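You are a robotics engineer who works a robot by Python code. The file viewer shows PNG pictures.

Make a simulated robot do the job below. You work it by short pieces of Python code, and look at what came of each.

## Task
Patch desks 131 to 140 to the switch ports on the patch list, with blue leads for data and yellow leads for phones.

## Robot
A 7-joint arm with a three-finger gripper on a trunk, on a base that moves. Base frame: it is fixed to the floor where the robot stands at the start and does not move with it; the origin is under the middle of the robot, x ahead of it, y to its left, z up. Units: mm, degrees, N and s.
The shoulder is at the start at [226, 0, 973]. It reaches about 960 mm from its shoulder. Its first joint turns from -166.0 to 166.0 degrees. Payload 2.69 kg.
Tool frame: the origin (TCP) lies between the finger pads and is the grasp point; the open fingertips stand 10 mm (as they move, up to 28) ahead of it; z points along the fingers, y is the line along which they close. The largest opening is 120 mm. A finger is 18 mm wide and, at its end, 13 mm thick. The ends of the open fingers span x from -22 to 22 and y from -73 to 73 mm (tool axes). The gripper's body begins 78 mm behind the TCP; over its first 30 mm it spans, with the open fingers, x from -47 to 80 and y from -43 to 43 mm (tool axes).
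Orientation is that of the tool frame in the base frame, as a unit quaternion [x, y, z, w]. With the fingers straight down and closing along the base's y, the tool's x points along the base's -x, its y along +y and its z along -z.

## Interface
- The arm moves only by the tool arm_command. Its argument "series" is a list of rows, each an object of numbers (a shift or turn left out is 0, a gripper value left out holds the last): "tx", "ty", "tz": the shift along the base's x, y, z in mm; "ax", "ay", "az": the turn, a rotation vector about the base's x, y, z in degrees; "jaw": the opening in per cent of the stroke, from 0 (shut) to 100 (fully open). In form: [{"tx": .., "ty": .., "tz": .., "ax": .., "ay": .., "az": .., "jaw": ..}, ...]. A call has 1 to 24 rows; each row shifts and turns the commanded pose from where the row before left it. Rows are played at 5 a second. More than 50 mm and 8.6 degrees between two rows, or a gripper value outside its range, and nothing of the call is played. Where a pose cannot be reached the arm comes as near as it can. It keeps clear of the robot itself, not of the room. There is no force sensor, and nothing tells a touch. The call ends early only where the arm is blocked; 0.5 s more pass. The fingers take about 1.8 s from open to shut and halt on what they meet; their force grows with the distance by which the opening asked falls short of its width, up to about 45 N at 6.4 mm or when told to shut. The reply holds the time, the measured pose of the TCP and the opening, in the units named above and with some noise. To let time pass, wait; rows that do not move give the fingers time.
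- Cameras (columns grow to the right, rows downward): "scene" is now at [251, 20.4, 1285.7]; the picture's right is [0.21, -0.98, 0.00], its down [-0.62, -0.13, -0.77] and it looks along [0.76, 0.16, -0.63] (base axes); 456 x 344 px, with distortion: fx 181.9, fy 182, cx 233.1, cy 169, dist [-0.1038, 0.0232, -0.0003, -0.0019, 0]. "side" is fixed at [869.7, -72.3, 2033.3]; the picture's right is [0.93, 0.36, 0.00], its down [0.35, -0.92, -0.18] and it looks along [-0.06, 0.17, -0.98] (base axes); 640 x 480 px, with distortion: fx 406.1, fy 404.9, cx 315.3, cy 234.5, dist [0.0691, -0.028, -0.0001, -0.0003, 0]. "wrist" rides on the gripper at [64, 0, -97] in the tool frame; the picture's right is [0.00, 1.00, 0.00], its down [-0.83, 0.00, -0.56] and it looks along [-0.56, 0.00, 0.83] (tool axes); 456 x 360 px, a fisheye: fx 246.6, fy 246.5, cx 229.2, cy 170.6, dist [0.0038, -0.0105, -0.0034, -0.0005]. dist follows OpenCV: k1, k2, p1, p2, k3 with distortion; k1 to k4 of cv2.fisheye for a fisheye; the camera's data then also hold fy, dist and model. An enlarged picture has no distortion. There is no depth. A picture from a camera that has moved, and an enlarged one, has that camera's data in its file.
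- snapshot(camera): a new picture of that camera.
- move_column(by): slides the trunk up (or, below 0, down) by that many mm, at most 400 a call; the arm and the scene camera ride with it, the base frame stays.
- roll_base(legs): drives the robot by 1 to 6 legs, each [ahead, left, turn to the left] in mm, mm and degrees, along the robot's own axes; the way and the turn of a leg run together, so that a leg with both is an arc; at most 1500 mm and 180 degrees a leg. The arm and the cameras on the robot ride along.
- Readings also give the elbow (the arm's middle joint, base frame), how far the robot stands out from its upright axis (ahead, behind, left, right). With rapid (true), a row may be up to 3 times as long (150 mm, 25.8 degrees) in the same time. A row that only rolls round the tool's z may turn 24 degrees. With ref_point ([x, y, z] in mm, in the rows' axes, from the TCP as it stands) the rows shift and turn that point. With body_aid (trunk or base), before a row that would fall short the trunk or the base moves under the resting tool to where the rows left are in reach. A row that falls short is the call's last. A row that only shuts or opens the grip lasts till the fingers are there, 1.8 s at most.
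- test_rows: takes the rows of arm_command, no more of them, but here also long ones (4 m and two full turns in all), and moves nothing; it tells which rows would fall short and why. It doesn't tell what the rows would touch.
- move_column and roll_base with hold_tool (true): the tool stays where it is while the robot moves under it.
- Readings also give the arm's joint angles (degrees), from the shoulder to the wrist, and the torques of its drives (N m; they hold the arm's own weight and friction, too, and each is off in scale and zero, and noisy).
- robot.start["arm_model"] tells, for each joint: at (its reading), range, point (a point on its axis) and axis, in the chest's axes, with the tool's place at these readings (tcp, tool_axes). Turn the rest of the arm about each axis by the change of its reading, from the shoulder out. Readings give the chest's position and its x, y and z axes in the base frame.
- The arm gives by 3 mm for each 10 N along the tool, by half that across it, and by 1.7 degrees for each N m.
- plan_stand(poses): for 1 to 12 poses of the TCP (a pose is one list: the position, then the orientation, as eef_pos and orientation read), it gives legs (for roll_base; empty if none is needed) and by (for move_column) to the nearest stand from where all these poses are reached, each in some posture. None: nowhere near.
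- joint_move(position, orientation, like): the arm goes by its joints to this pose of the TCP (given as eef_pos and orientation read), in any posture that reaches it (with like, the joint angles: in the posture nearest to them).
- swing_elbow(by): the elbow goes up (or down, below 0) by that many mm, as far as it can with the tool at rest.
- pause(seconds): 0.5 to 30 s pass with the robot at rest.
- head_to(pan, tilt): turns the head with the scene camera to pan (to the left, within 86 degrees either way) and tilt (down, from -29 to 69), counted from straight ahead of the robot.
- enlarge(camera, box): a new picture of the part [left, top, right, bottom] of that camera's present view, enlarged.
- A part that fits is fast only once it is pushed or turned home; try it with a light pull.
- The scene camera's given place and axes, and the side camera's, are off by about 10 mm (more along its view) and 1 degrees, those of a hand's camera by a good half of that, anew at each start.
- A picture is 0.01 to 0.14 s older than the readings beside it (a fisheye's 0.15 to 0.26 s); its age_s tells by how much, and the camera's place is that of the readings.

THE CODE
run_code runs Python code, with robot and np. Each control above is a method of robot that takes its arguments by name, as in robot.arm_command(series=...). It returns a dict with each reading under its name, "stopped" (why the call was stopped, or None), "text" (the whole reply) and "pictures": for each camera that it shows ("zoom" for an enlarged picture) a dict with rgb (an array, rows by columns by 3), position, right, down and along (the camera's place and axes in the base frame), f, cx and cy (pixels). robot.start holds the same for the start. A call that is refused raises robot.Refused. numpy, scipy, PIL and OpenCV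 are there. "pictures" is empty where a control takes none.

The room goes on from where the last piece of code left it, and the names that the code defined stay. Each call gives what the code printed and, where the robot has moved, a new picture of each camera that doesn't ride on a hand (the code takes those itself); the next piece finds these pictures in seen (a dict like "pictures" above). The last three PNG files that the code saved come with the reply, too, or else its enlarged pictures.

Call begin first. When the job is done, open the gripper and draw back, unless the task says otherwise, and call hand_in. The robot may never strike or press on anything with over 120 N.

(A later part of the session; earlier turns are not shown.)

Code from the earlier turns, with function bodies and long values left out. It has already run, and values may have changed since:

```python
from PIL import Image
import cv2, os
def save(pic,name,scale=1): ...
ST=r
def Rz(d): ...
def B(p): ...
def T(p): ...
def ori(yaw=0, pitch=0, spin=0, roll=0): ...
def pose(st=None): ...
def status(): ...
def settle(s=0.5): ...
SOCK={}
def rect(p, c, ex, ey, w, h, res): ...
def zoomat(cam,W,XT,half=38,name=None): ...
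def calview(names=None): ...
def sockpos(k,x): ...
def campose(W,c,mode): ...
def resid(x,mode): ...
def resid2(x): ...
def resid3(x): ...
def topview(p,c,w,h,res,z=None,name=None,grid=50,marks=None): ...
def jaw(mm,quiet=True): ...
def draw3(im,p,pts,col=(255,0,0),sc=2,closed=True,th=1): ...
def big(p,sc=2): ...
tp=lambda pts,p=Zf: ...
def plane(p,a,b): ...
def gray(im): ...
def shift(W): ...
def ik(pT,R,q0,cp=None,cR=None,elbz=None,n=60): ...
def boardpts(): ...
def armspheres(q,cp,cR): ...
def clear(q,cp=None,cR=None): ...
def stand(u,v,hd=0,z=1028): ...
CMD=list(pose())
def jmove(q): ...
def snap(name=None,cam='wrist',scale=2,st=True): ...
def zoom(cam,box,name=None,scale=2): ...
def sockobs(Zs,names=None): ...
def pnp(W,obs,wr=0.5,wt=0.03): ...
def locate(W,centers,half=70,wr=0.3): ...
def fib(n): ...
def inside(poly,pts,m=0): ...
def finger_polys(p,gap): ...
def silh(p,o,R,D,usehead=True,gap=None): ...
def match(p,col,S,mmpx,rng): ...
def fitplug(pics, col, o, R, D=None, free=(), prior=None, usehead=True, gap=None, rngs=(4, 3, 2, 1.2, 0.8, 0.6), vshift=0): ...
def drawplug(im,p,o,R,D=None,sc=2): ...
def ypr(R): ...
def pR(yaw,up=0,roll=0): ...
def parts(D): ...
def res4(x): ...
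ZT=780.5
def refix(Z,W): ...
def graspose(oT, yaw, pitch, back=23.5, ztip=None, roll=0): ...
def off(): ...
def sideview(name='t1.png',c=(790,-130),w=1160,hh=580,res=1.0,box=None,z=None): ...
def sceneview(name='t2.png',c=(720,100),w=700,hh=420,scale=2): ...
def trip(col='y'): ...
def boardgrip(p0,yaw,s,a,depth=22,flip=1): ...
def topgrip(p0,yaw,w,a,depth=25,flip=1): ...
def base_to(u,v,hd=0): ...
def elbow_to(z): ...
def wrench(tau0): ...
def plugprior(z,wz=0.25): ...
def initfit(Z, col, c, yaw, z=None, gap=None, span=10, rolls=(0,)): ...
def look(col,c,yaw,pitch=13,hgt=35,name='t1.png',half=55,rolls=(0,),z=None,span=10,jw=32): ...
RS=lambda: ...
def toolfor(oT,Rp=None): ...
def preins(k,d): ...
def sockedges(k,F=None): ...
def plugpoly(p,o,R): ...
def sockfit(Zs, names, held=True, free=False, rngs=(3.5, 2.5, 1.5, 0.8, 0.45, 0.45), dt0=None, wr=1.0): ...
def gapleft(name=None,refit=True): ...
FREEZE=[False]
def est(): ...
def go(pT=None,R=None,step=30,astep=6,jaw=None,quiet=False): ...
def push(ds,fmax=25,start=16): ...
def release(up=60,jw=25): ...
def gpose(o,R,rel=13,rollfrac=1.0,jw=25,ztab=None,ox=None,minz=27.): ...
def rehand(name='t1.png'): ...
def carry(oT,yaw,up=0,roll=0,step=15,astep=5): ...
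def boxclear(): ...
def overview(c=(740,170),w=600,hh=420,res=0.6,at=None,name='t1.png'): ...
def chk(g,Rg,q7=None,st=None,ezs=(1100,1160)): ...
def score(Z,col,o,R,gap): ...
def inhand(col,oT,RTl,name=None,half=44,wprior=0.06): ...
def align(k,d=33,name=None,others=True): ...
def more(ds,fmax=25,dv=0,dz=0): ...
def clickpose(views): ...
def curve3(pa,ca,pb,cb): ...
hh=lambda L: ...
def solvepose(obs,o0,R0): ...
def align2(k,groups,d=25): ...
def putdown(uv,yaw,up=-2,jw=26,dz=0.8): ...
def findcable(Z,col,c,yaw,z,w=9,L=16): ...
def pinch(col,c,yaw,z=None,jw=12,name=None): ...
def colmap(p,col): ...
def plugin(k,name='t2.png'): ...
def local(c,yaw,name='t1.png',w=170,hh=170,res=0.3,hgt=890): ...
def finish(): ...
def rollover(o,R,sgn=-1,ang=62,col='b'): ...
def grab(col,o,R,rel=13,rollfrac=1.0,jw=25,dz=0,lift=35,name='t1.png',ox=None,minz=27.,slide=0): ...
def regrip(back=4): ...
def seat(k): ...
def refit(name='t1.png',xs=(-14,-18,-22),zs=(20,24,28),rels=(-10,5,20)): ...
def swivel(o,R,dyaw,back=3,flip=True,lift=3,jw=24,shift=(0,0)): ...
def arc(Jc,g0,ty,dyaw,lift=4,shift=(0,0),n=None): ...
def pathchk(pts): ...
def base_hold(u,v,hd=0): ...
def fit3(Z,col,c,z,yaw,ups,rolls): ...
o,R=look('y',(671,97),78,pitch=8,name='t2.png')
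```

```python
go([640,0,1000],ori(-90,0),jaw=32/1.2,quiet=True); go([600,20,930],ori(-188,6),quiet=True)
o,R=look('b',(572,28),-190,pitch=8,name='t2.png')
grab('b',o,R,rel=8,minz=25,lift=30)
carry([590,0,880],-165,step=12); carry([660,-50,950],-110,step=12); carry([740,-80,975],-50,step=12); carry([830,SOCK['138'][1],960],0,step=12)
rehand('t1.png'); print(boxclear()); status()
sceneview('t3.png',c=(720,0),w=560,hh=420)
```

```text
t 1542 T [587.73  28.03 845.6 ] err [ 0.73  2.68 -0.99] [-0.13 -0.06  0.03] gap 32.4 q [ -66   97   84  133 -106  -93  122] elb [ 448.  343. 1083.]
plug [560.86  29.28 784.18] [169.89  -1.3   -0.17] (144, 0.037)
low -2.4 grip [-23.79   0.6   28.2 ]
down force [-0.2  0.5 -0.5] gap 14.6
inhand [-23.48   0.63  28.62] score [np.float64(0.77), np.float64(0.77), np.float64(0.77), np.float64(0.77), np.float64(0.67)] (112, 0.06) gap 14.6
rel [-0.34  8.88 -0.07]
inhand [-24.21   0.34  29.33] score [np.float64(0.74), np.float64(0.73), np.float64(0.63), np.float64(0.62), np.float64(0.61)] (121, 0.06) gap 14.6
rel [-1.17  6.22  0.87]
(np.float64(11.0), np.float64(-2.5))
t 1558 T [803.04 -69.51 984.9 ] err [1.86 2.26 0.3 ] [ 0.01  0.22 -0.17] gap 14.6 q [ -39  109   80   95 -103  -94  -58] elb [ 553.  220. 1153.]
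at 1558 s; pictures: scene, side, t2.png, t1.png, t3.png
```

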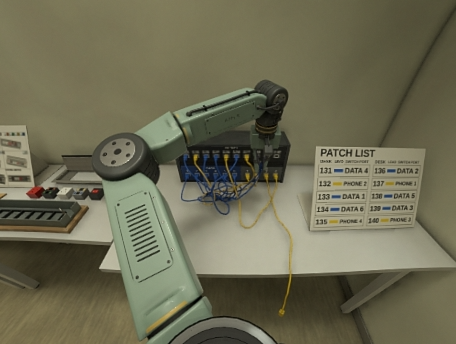

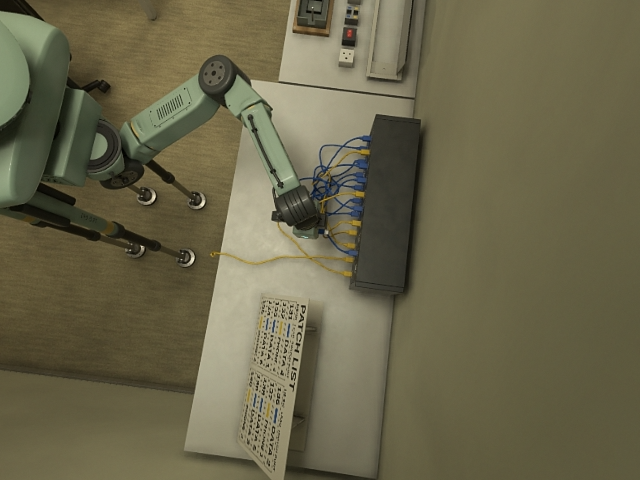

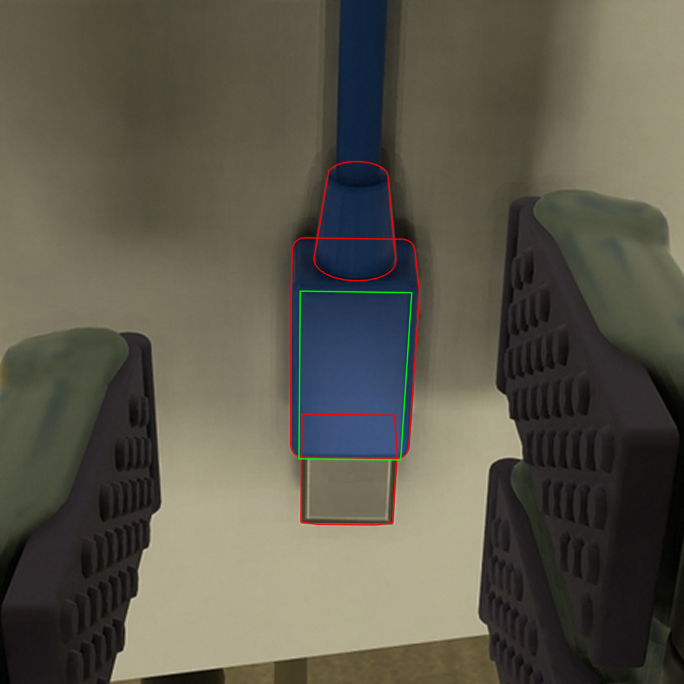

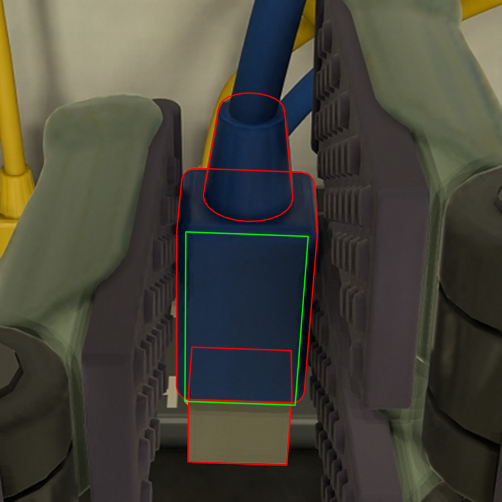

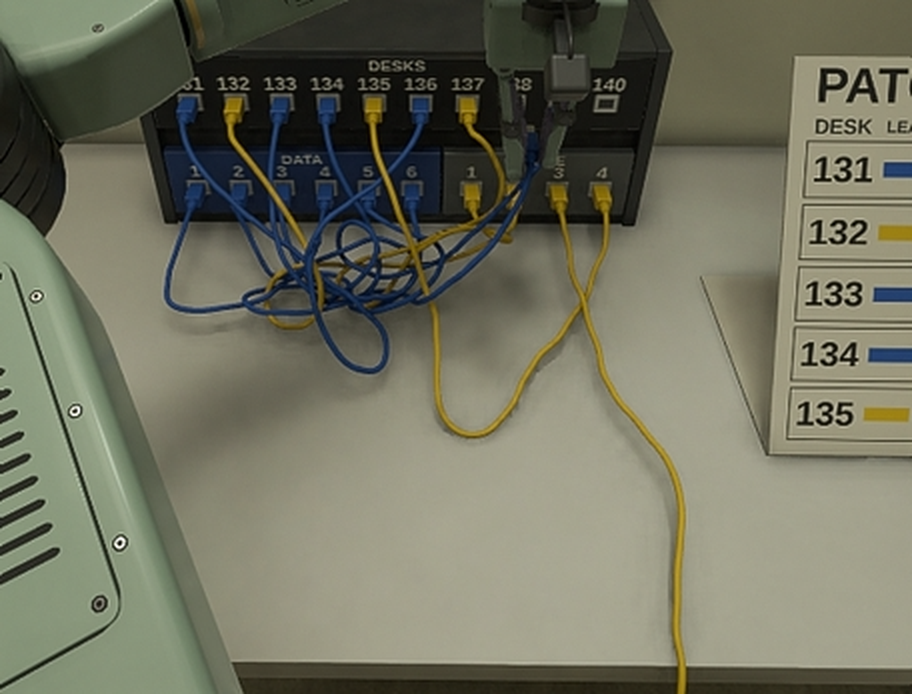

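```python
seat('138')
status()
go([780,-60,1030],quiet=True); elbow_to(1160)
go([600,-130,960],ori(0,-8),jaw=80,quiet=True); W=snap('t3.png'); topview(W,(620,-130),300,260,0.4,name='t1.png')
```

```text
inhand [-24.14   0.34  29.21] score [np.float64(0.74), np.float64(0.73), np.float64(0.61), np.float64(0.61), np.float64(0.6)] (119, 0.06) gap 14.6
rel [-1.26  6.25  0.63]
box/finger beyond face (np.float64(11.0), np.float64(-2.4))
{'board': 148, 'rack': 38, 'table': 218, 'wall': 170}
plug in hand moved [ 0.   -0.04 -0.03] [-0.04 -0.09 -0.23] (123, 0.061)
cam corr [ 2.79  1.11 -0.3 ] [-0.05  0.03  0.24] ({'138': 71, '140': 71}, 0.055)
plug vs socket [-30.17   0.92  -0.58] ypr [-0.06  0.04 -0.09] tilt 0.0
F -11:[ 1  0 -2] -8:[ 4  0 -1] -4:[8 0 0] -1:[8 0 0] 1.5:[ 8 -1 -2] 3.5:[13 -1  0] gap 14.6
gap left -0.2 slip [ 0.2  0.  -0.1] [-0.   0.5 -0. ]
F 0:[0 1 0] -2:[-6  2  0] gap 14.6
gap left 0.0 slip [ 0.2  0.1 -0. ] [0.  0.9 0.2]
138 done
t 1576 T [ 874.59  -68.83 1014.8 ] err [1.22 3.54 0.78] [-0.02 -0.07 -0.09] gap 25.2 q [ -29  110   83   72 -103  -98  -47] elb [ 585.  163. 1154.]
at 1580 s; pictures: scene, side, t2.png, t3.png, t1.png
```

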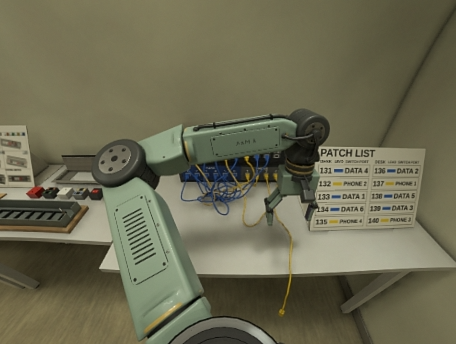

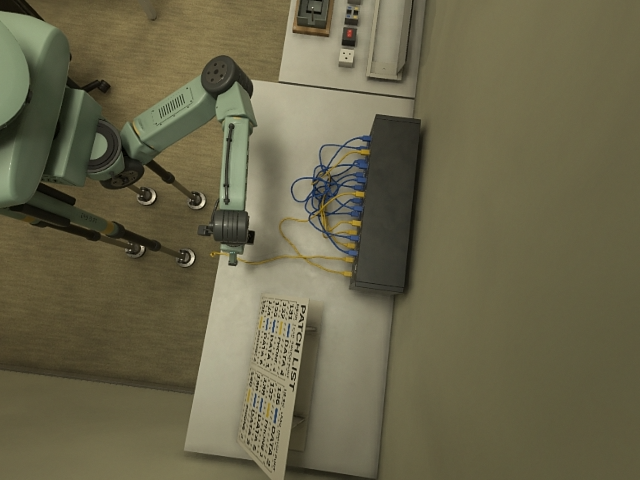

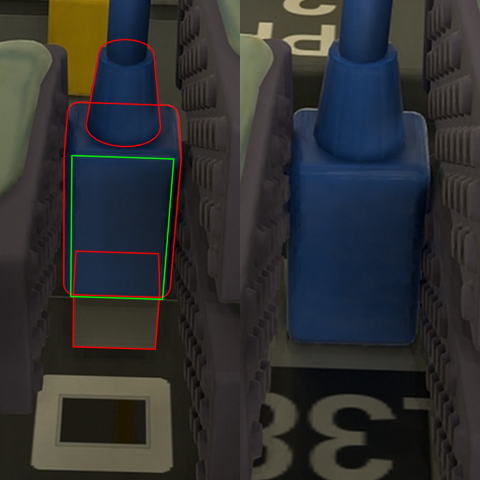

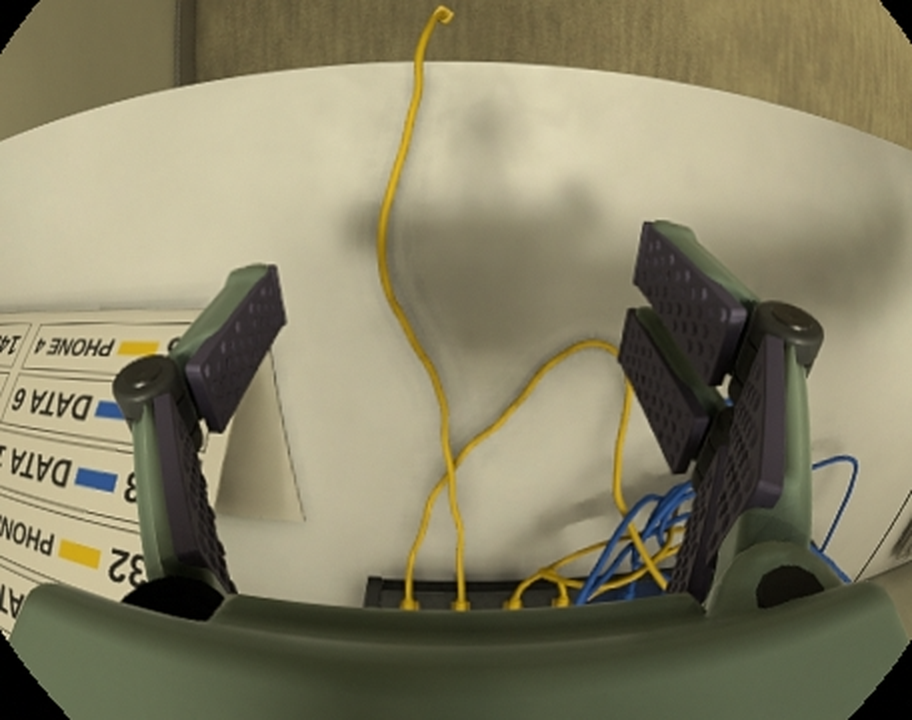

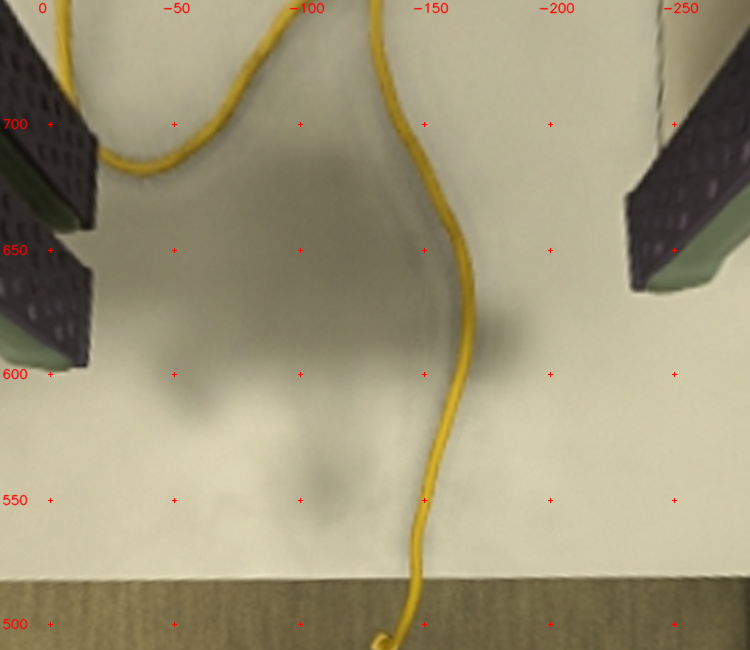

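```python
go([570,-140,900],ori(-10,0),jaw=40/1.2,quiet=True); status()
go([556,-151,858],ori(-10,0),quiet=True); W=snap(); Z=zoomat('wrist',W,[556,-151,ZT+10],55)
p,y=findcable(Z,'y',(556,-151),-10,ZT+10); print(p,y)
im=big(Z,1.1); draw3(im,Z,B(p+np.array([[-15],[15]])*(Rz(y)@[1,0,0])),sc=1.1); Image.fromarray(im).save('t1.png')
g=np.r_[p[:2],ZT+1+28]-off(); go(g+[0,0,30],ori(y,0),jaw=18/1.2,quiet=True); jaw(18); FREEZE[0]=True; go(g,step=7,quiet=True); print('gap',jaw(0)); FREEZE[0]=False
W=snap('t2.png'); status()
```

```text
t 1581 T [ 571.89 -136.29  899.6 ] err [ 1.89  3.71 -0.4 ] [0.18 0.31 0.01] gap 39.9 q [ -40  104   77  131 -109  -90  -84] elb [ 563.  224. 1123.]
[ 556.21 -150.02  790.5 ] -12.0
gap 2.9
t 1586 T [ 557.   -149.85  811.5 ] err [2.42 4.64 1.08] [-0.15  0.39 -0.17] gap 2.9 q [-36  99  90 135 -96 -83 -87] elb [ 580.  210. 1081.]
at 1586 s; pictures: scene, side, t1.png, t2.png
```

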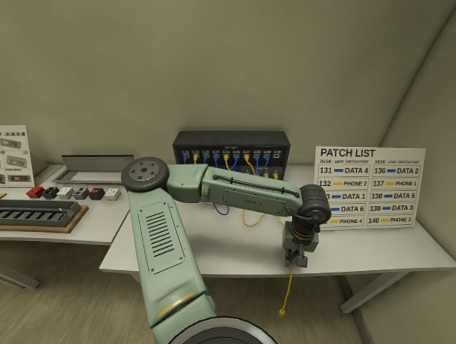

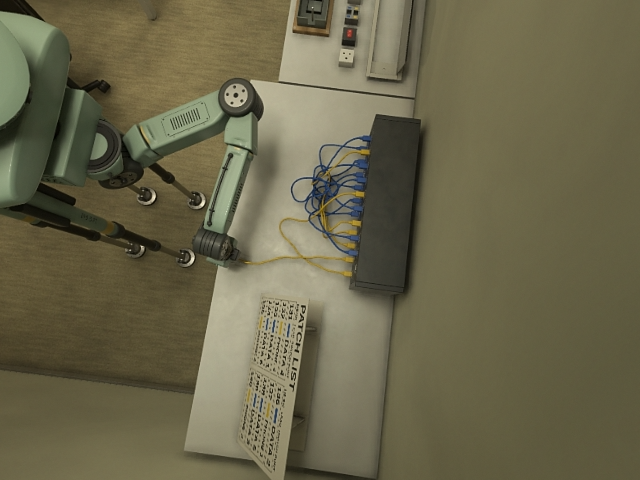

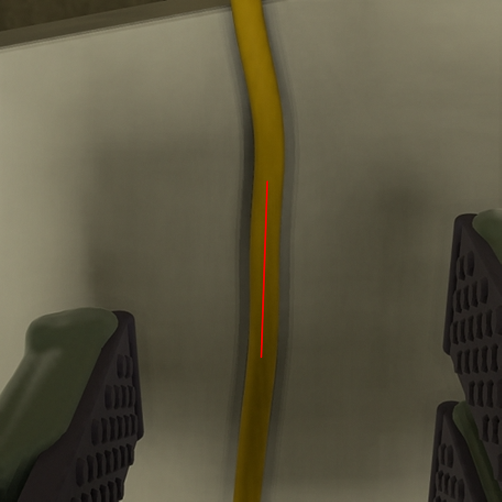

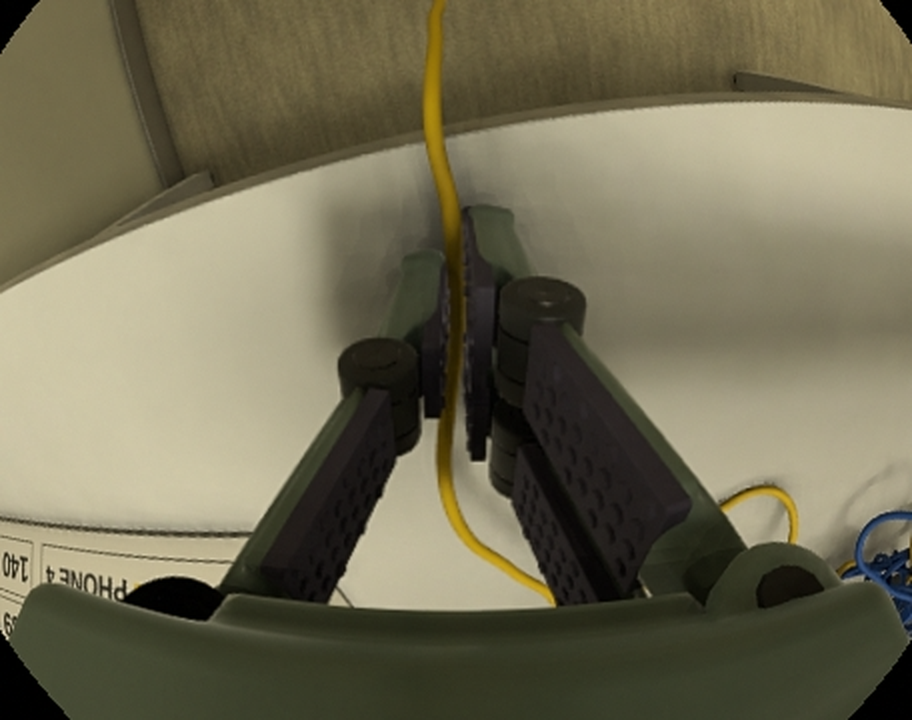

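```python
FREEZE[0]=True; g1=T(CMD[0])+[0,10,15]; go(g1,step=6,quiet=True); go(g1+[-3,0,0],step=3,quiet=True); settle(); t0=np.array(ST['joint torques']); u0=T(pose()[0])[0]
for d in (6,9,12,15,17,19,21,23,25):
    go(g1+[-d,0,0],step=3,quiet=True); settle(); F=wrench(t0); print(d,F.round(1),ST['finger_gap'])
    if F[0]<-3: break
S=snap(cam='scene'); ZS=zoomat('scene',S,[900,-117,827],25); save(ZS,'t1.png',1.3)
go(g1,step=6,quiet=True); FREEZE[0]=False
```

```text
6 [-0.4  0.1 -0.1] 2.9
9 [-0.7  0.2 -0.8] 2.9
12 [-3.6 -0.4 -0. ] 2.9
at 1592 s; pictures: scene, side, t1.png
```

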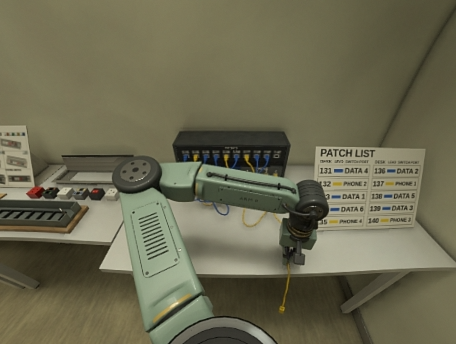

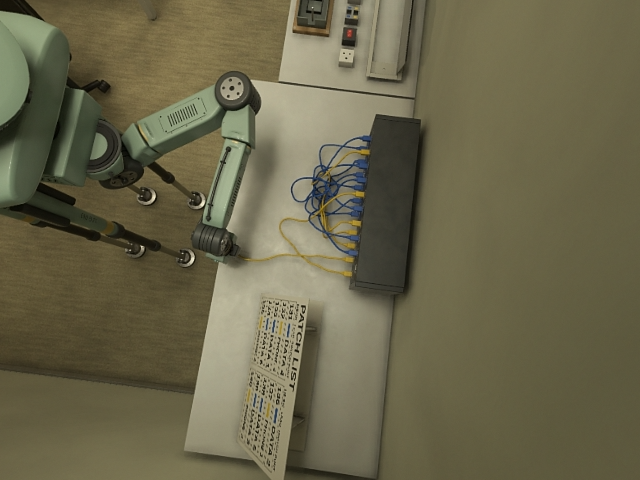

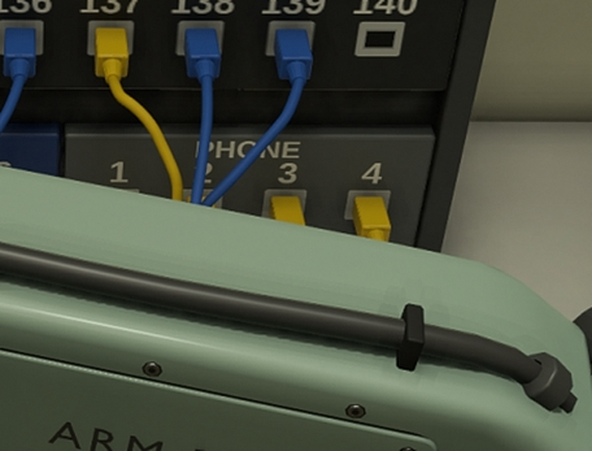

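```python
go([575,-135,890],step=12,quiet=True); go([605,-125,990],step=12,quiet=True); go([630,-110,1020],step=12,quiet=True); print(ST['finger_gap'])
sceneview('t1.png',c=(600,-80),w=460,hh=300)
go([665,5,1005],ori(-95,0),step=12,astep=5,quiet=True); print(ST['finger_gap']); settle(1.0)
W=snap('t2.png'); S=snap(cam='scene'); ZS=zoomat('scene',S,[650,50,870],55); save(ZS,'t3.png',1.8)
```

```text
2.9
2.9
at 1603 s; pictures: scene, side, t1.png, t2.png, t3.png
```

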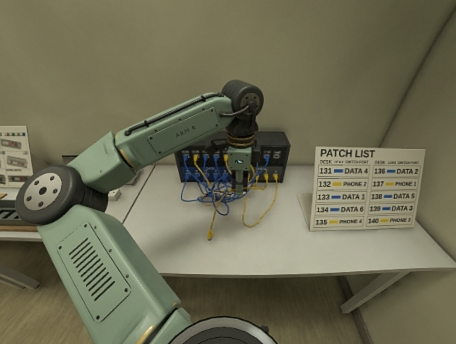

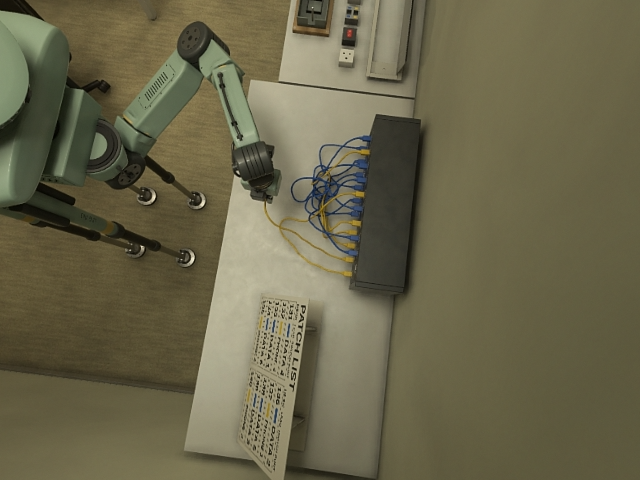

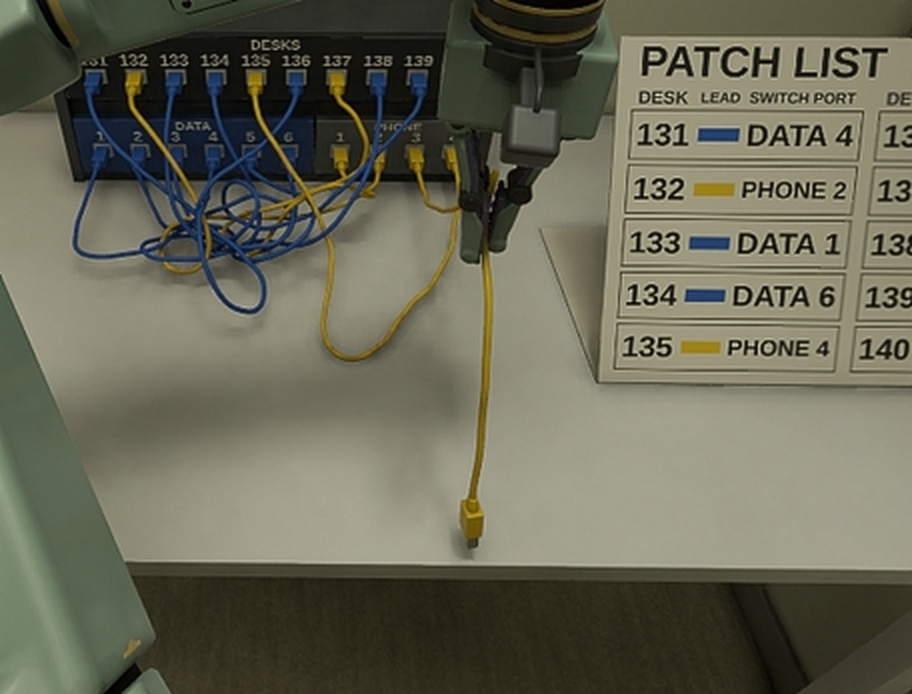

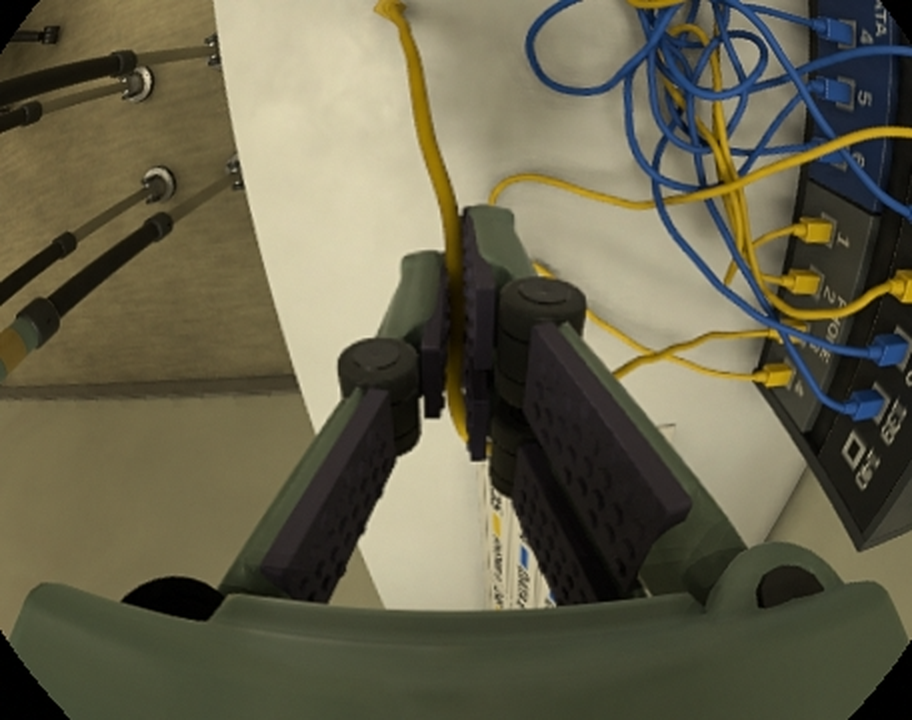

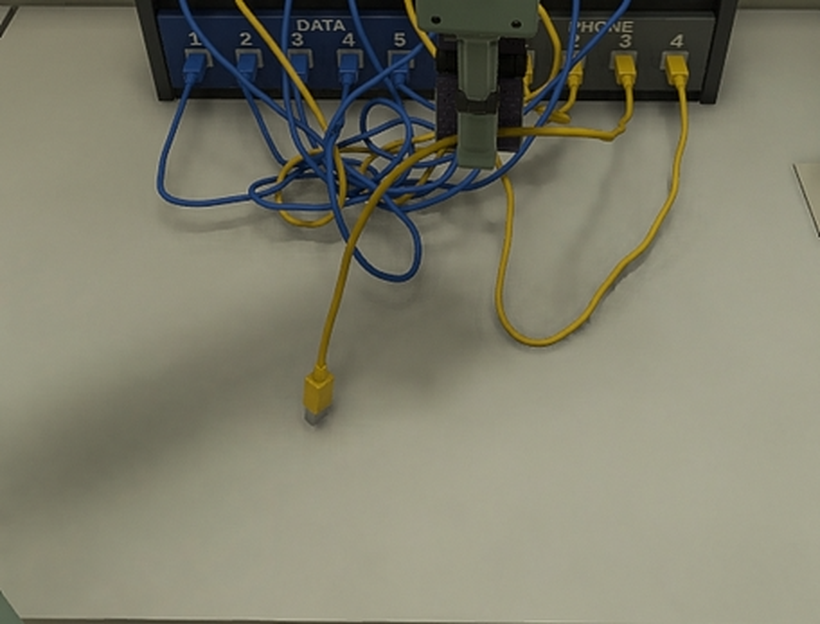

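```python
ZS=zoomat('scene',S,[632,105,815],12); save(ZS,'t3.png',1.0)
go([665,0,990],step=8,quiet=True); go([655,-40,950],step=10,quiet=True); go([640,-75,890],ori(-92,0),step=10,quiet=True); go([625,-95,840],ori(-90,0),step=10,quiet=True); FREEZE[0]=True
go([622,-98,815],step=8,quiet=True); jaw(14); settle(); go([622,-98,880],step=14,quiet=True); FREEZE[0]=False
go([640,-20,980],ori(-20,0),quiet=True)
overview(c=(660,-30),w=420,hh=320,res=0.45,at=[670,0,1010],name='t1.png')
```

```text
at 1618 s; pictures: scene, side, t3.png, t1.png
```

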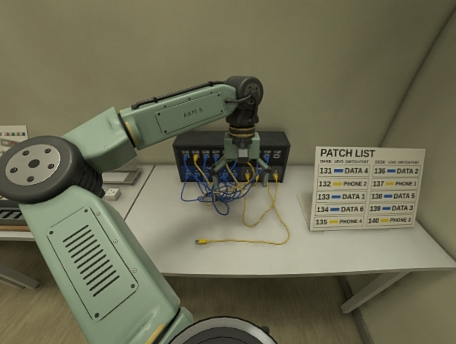

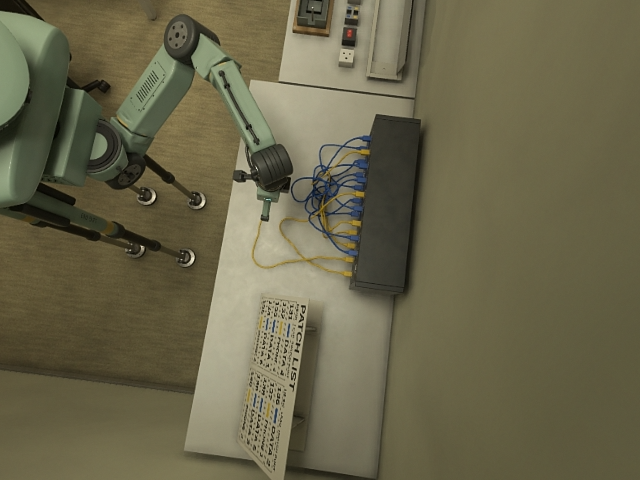

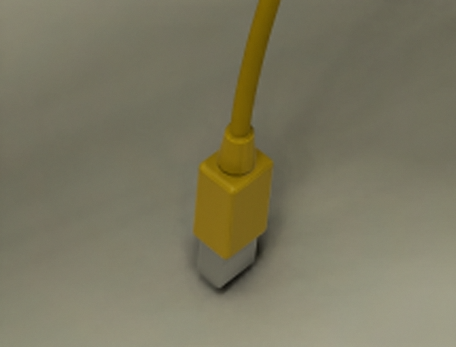

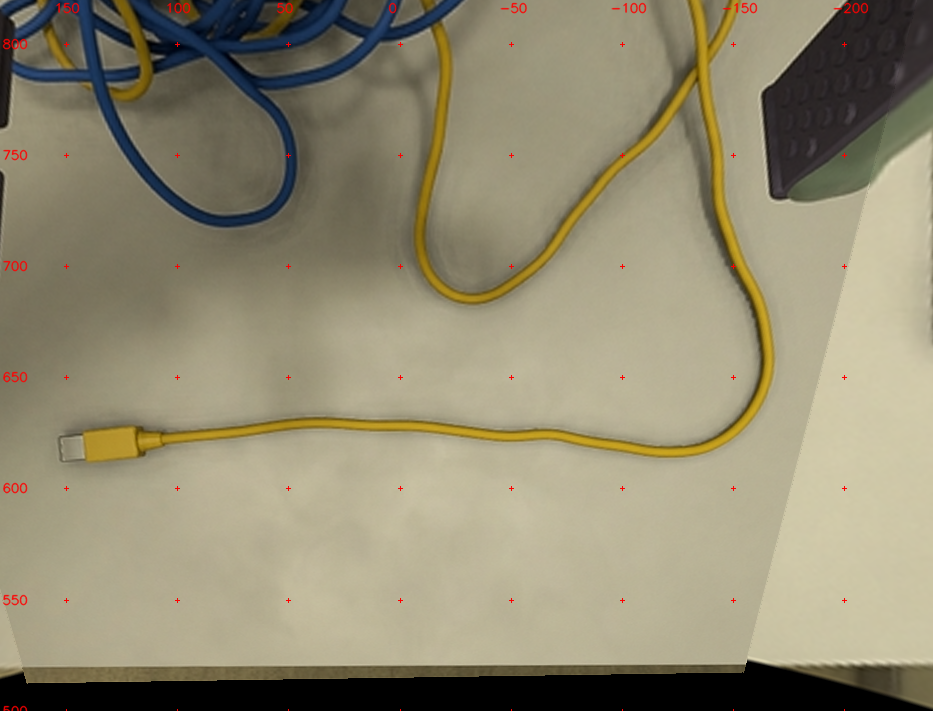

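```python
go([640,90,960],ori(70,4),jaw=32/1.2,quiet=True)
o,R=look('y',(620,129),93,pitch=8,name='t2.png')
grab('y',o,R,rel=8,minz=25,lift=30)
carry([640,110,900],75,step=12); carry([710,20,990],35,step=12); carry([790,-90,990],5,step=12); print(clear(ST['joint angles'])); carry([845,SOCK['140'][1],955],0,step=12)
rehand('t1.png'); print(boxclear()); status(); print(clear(ST['joint angles']))
sideview('t3.png',c=(760,-60),w=520,hh=400,res=0.6)
```

```text
t 1622 T [624.48 117.3  845.4 ] err [ 3.69  3.5  -1.19] [-0.48 -0.1  -0.24] gap 32.2 q [ -76  107   89  131 -100  -86 -148] elb [ 392.  358. 1132.]
plug [619.94 141.17 784.52] [95.8  -3.74 -0.14] (136, 0.042)
low -2.0 grip [-24.08   0.6   26.1 ]
down force [-0.4 -0.5 -2.3] gap 14.9
inhand [-23.79   0.74  26.56] score [np.float64(0.78), np.float64(0.78), np.float64(0.78), np.float64(0.78), np.float64(0.74)] (113, 0.056) gap 14.9
rel [0.11 6.56 0.04]
{'board': 134, 'rack': 152, 'table': 266, 'wall': 274}
inhand [-24.98   0.75  27.81] score [np.float64(0.79), np.float64(0.79), np.float64(0.79), np.float64(0.79), np.float64(0.78)] (115, 0.05) gap 14.9
rel [-0.19  4.02  0.25]
(np.float64(14.3), np.float64(-3.0))
t 1638 T [ 817.14 -150.88  978.7 ] err [ 3.49  4.77 -0.8 ] [-0.17 -0.11  0.12] gap 14.9 q [ -25  106   80   85 -100  -98  -62] elb [ 596.  145. 1133.]
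{'board': 60, 'rack': 88, 'table': 232, 'wall': 221}
at 1638 s; pictures: scene, side, t2.png, t1.png, t3.png
```

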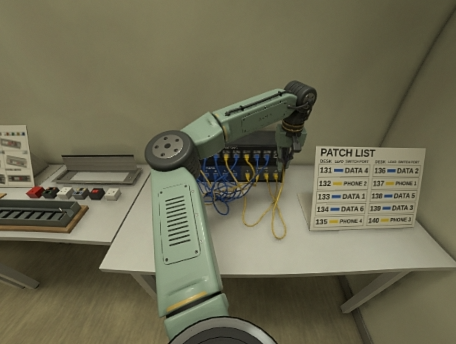

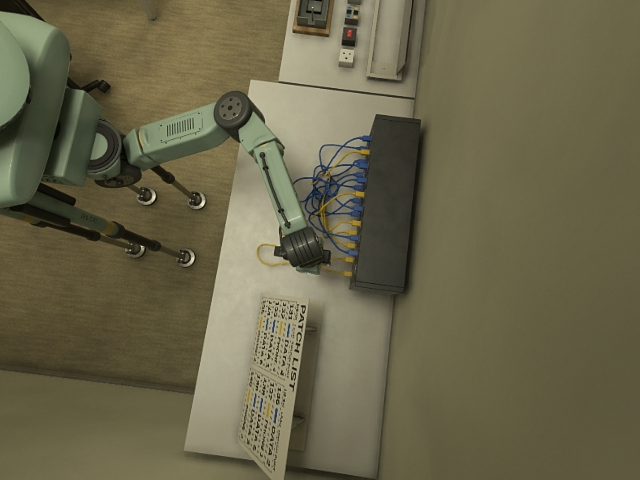

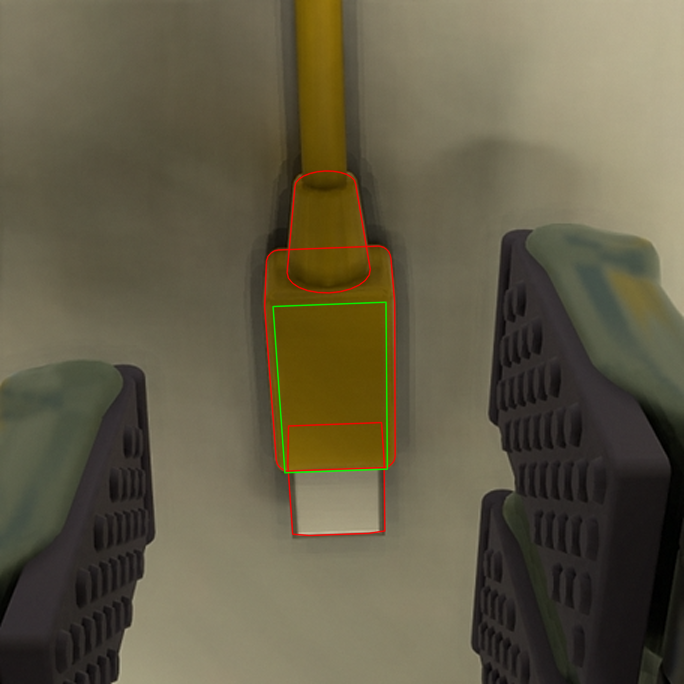

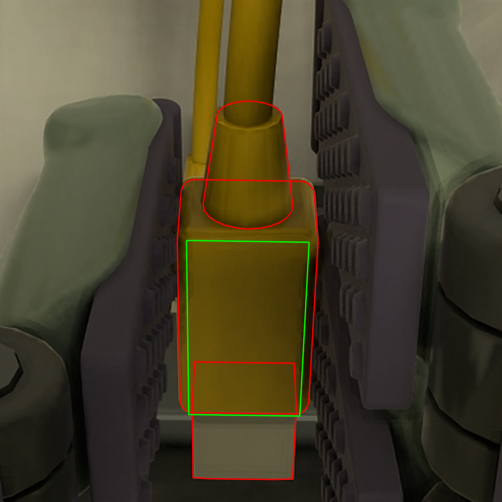

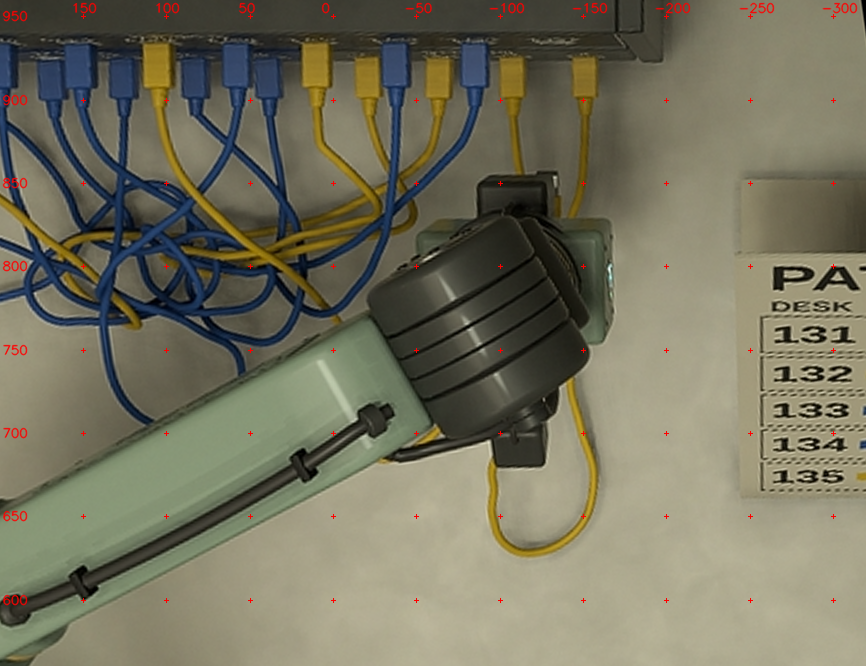

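```python
seat('140')
status()
go([780,-100,1040],quiet=True); elbow_to(1160)
overview(c=(760,-80),w=460,hh=380,res=0.45,at=[770,-80,1040],name='t1.png')
go([640,200,1100],jaw=40,quiet=True)
sceneview('t3.png',c=(780,-20),w=620,hh=360)
```

```text
inhand [-25.01   0.75  27.85] score [np.float64(0.76), np.float64(0.76), np.float64(0.76), np.float64(0.76), np.float64(0.76)] (114, 0.052) gap 14.9
rel [-0.21  3.98  0.31]
box/finger beyond face (np.float64(14.4), np.float64(-3.0))
{'board': 68, 'rack': 35, 'table': 219, 'wall': 166}
plug in hand moved [-0.1  -0.01  0.06] [-0.03  0.15 -0.14] (111, 0.051)
cam corr [3.12 0.06 1.4 ] [ 0.    0.15 -0.04] ({'140': 63}, 0.037)
plug vs socket [-30.8    0.54   1.28] ypr [-0.19 -0.31 -0.03] tilt 0.0
F -11:[ 1  0 -1] -8:[3 0 0] -4:[ 7  0 -2] -1:[ 8 -1 -2] 1.5:[ 8 -1 -2] 3.5:[14 -1 -1] gap 14.9
gap left -0.1 slip [-0.1 -0.1  0.1] [-0.   1.1  0.4]
F 0:[ 4  0 -1] -2:[-3  3 -1] gap 14.9
gap left -0.0 slip [-0.1 -0.1  0.2] [-0.   0.9  0.3]
140 done
t 1656 T [ 878.52 -151.92 1011.6 ] err [ 5.93  5.   -1.06] [0.02 0.17 0.02] gap 25.1 q [ -16  108   82   62 -100 -102  -50] elb [ 610.   89. 1145.]
!! None ["out of reach, approached as far as the arm can: row 11 (row 11: the arm would meet the robot's body; short by 17.0 mm and 0.0 degrees)"]
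t 1661 T [ 650.21  189.33 1096.1 ] err [0. 0. 0.] [0. 0. 0.] gap 47.4 q [ -77  116   66   96 -125 -115  -32] elb [ 377.  333. 1199.]
at 1661 s; pictures: scene, side, t2.png, t1.png, t3.png
```

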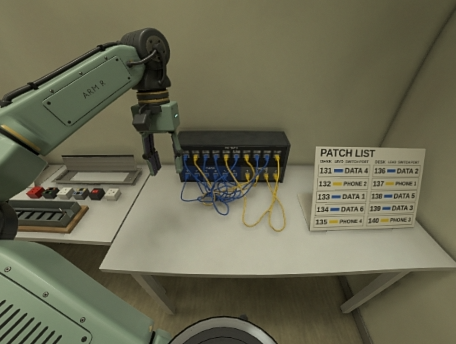

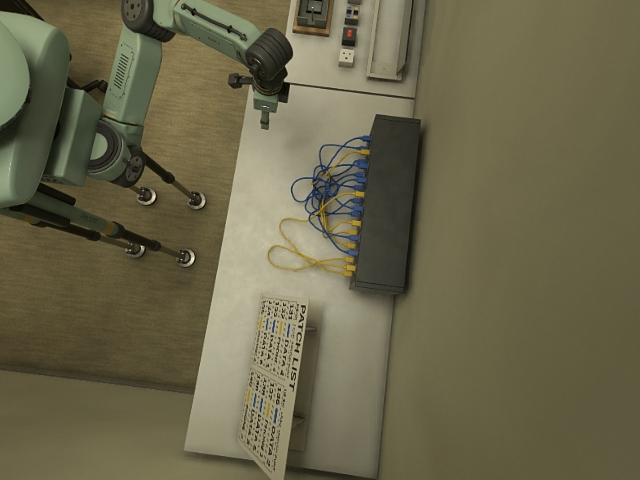

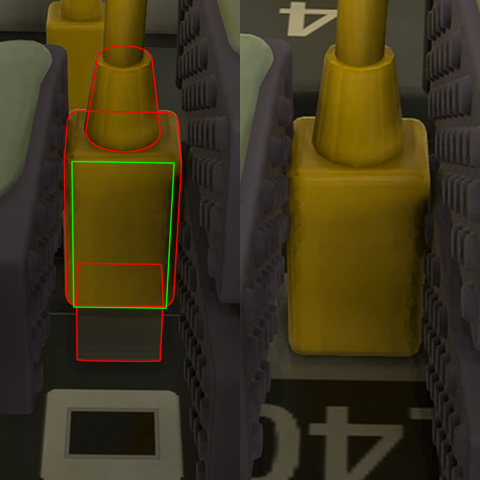

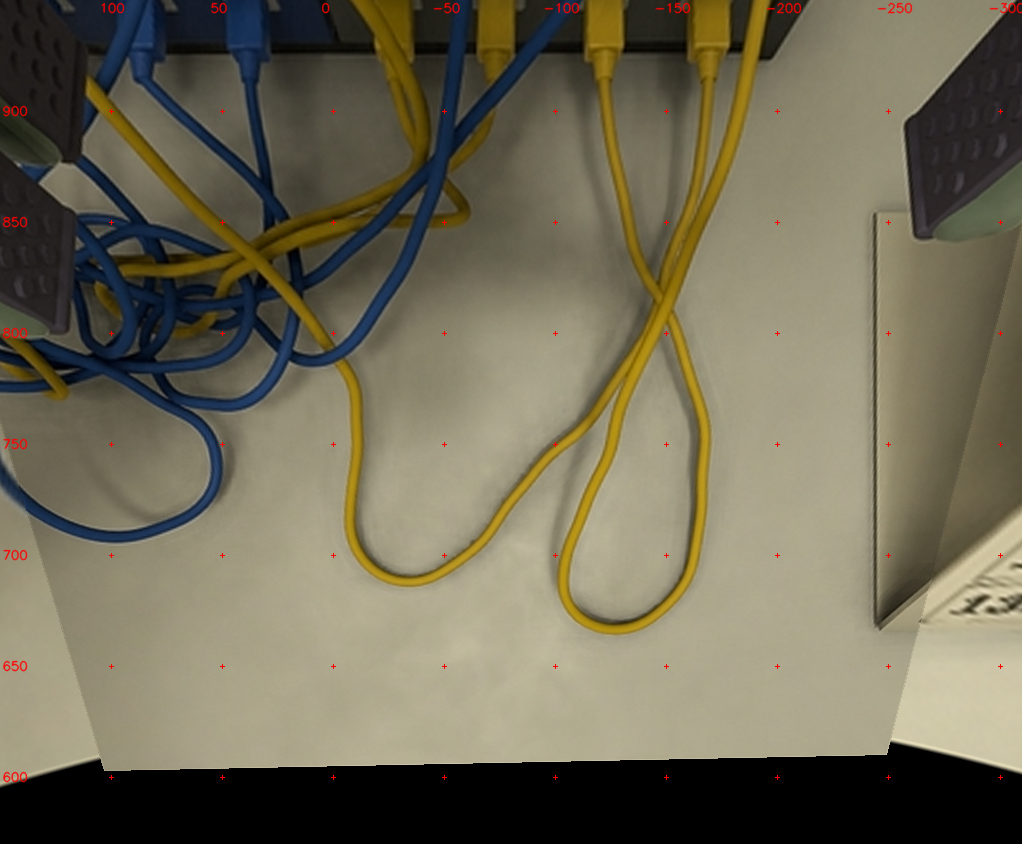

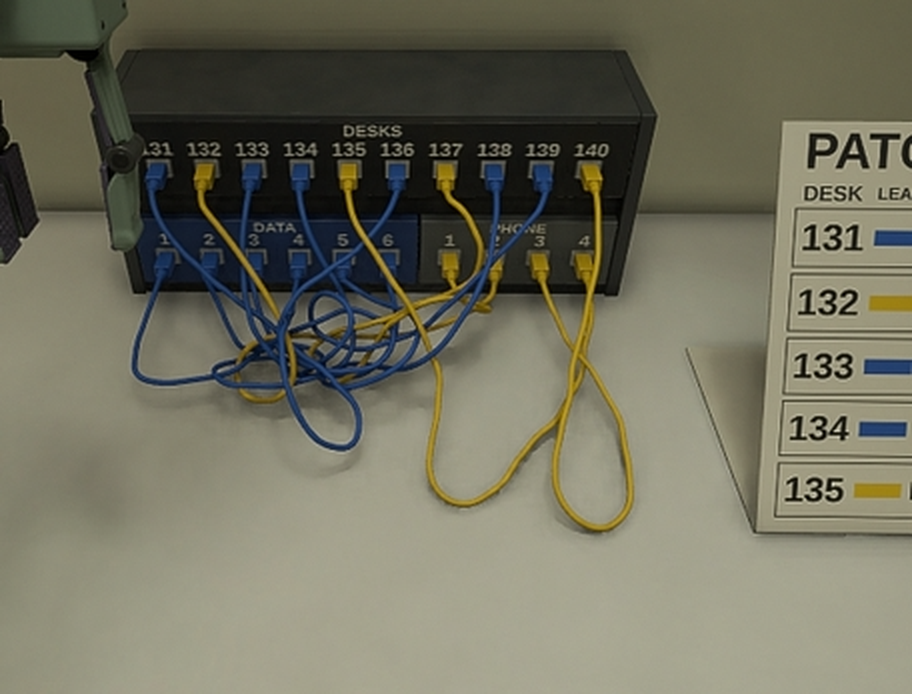

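```python
def flush(vc,name,uc=905,z=1040,keys=None):
    go([uc,vc,z],ori(0,-12),jaw=100,quiet=True); W=snap(); ims=[]
    for k in keys:
        Z=zoomat('wrist',W,SOCK[k]+[-8,0,6],22 if k[0]=='1' else 16)
        im=rect(Z,[SOCK[k][0]-14,SOCK[k][1],SOCK[k][2]+6.1],[0,-1,0],[-1,0,0],36,50,0.2).copy()
        y=int((25-14)/0.2); im[y,:25]=(255,0,0); im[y,-25:]=(255,0,0); cv2.putText(im,k,(4,245),0,0.6,(255,255,255),1,cv2.LINE_AA); ims.append(im)
    return ims
go([800,150,1060],ori(0,-5),quiet=True)
A=flush(190,None,keys=['131','132','133']); A+=flush(60,None,keys=['134','135','136']); A+=flush(-85,None,keys=['137','138','139','140'])
Image.fromarray(np.vstack([np.hstack(A[:5]),np.hstack(A[5:])])).save('t1.png'); print(clear(ST['joint angles']))
```

```text
!! None ['out of reach, approached as far as the arm can: row 4 (row 4: joint 6 at its end (1 is at the shoulder); short by 18.0 mm and 1.0 degrees)']
t 1665 T [ 889.88  182.93 1043.5 ] err [0. 0. 0.] [0. 0. 0.] gap 119.5 q [ -18  115  134   14 -136 -116    9] elb [ 601.  114. 1155.]
!! None ['out of reach, approached as far as the arm can: row 3 (row 3: joint 3, 6 at its end (1 is at the shoulder); short by 8.0 mm and 0.0 degrees)']
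t 1668 T [ 904.66  -18.57 1039.5 ] err [0. 0. 0.] [0. 0. 0.] gap 119.5 q [   0  115  148   13 -152 -115   -8] elb [ 609.    8. 1153.]
{'board': 224, 'rack': 81, 'table': 258, 'wall': 78}
at 1669 s; pictures: scene, side, t1.png
```

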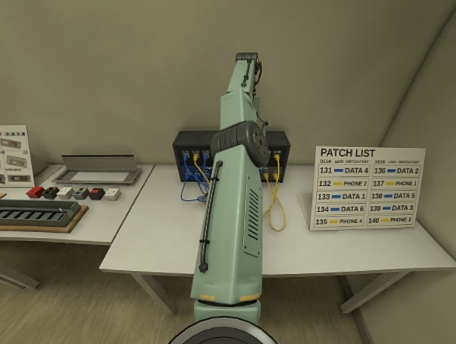

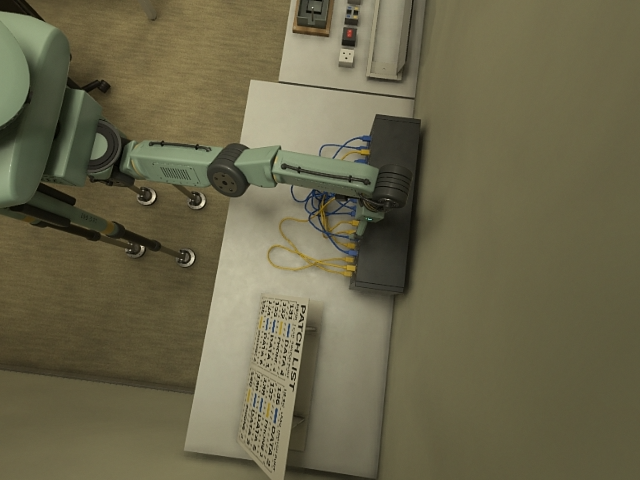

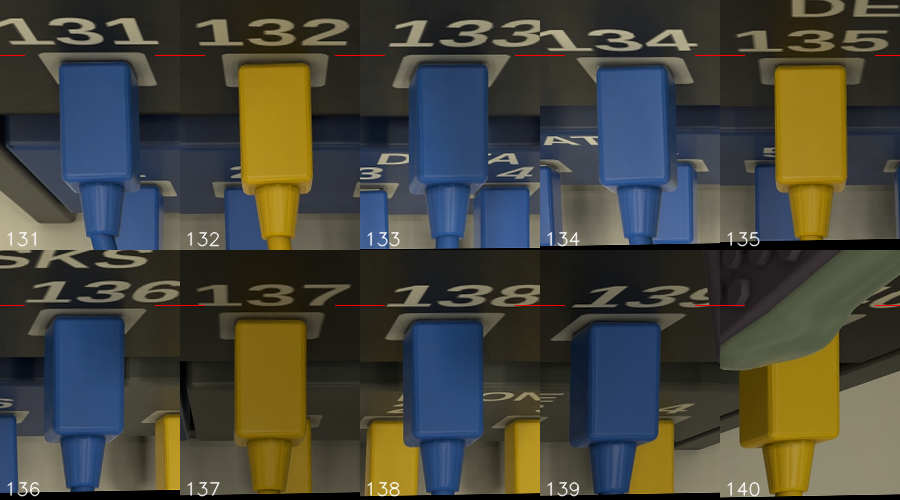

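```python
go([820,-10,1040],ori(0,-3),step=15,quiet=True); go([740,0,1060],ori(0,0),quiet=True); status()
base_to(120,30); elbow_to(1170); status()
def flush(vc,keys,uc=895,z=1035,pit=-4):
    go([uc,vc,z],ori(0,pit),jaw=100,quiet=True); W=snap(); ims=[]
    for k in keys:
        Z=zoomat('wrist',W,SOCK[k]+[-10,0,6],26 if k[0]=='1' else 18)
        im=rect(Z,[SOCK[k][0]-12,SOCK[k][1],SOCK[k][2]+6.1],[0,-1,0],[-1,0,0],36,50,0.2).copy()
        cv2.putText(im,k,(4,245),0,0.6,(255,255,255),1,cv2.LINE_AA); ims.append(im)
    return ims
A=flush(165,['D1','D2','D3','D4']); A+=flush(40,['D5','D6']); A+=flush(-88,['P1','P2','P3','P4','140']); A.append(A[0]*0)
Image.fromarray(np.vstack([np.hstack(A[:6]),np.hstack(A[6:])])).save('t1.png'); print(clear(ST['joint angles']))
```

```text
t 1671 T [ 739.91    1.58 1059.4 ] err [-0.09  1.58 -0.6 ] [-0.24 -0.09  0.24] gap 119.5 q [ -51  118   74   95 -120 -102  -51] elb [ 497.  255. 1204.]
base [119.56  29.79] -0.09999999999999964
t 1673 T [ 811.15   -0.34 1059.8 ] err [0. 0. 0.] [0. 0. 0.] gap 119.5 q [ -51  118   74   95 -120 -102  -51] elb [ 569.  252. 1205.]
t 1674 T [ 811.33   -0.48 1059.6 ] err [ 0.17 -0.14 -0.2 ] [0. 0. 0.] gap 119.5 q [ -49  112   70   95 -115 -107  -54] elb [ 584.  256. 1175.]
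{'board': 157, 'rack': 79, 'table': 235, 'wall': 118}
at 1680 s; pictures: scene, side, t1.png
```

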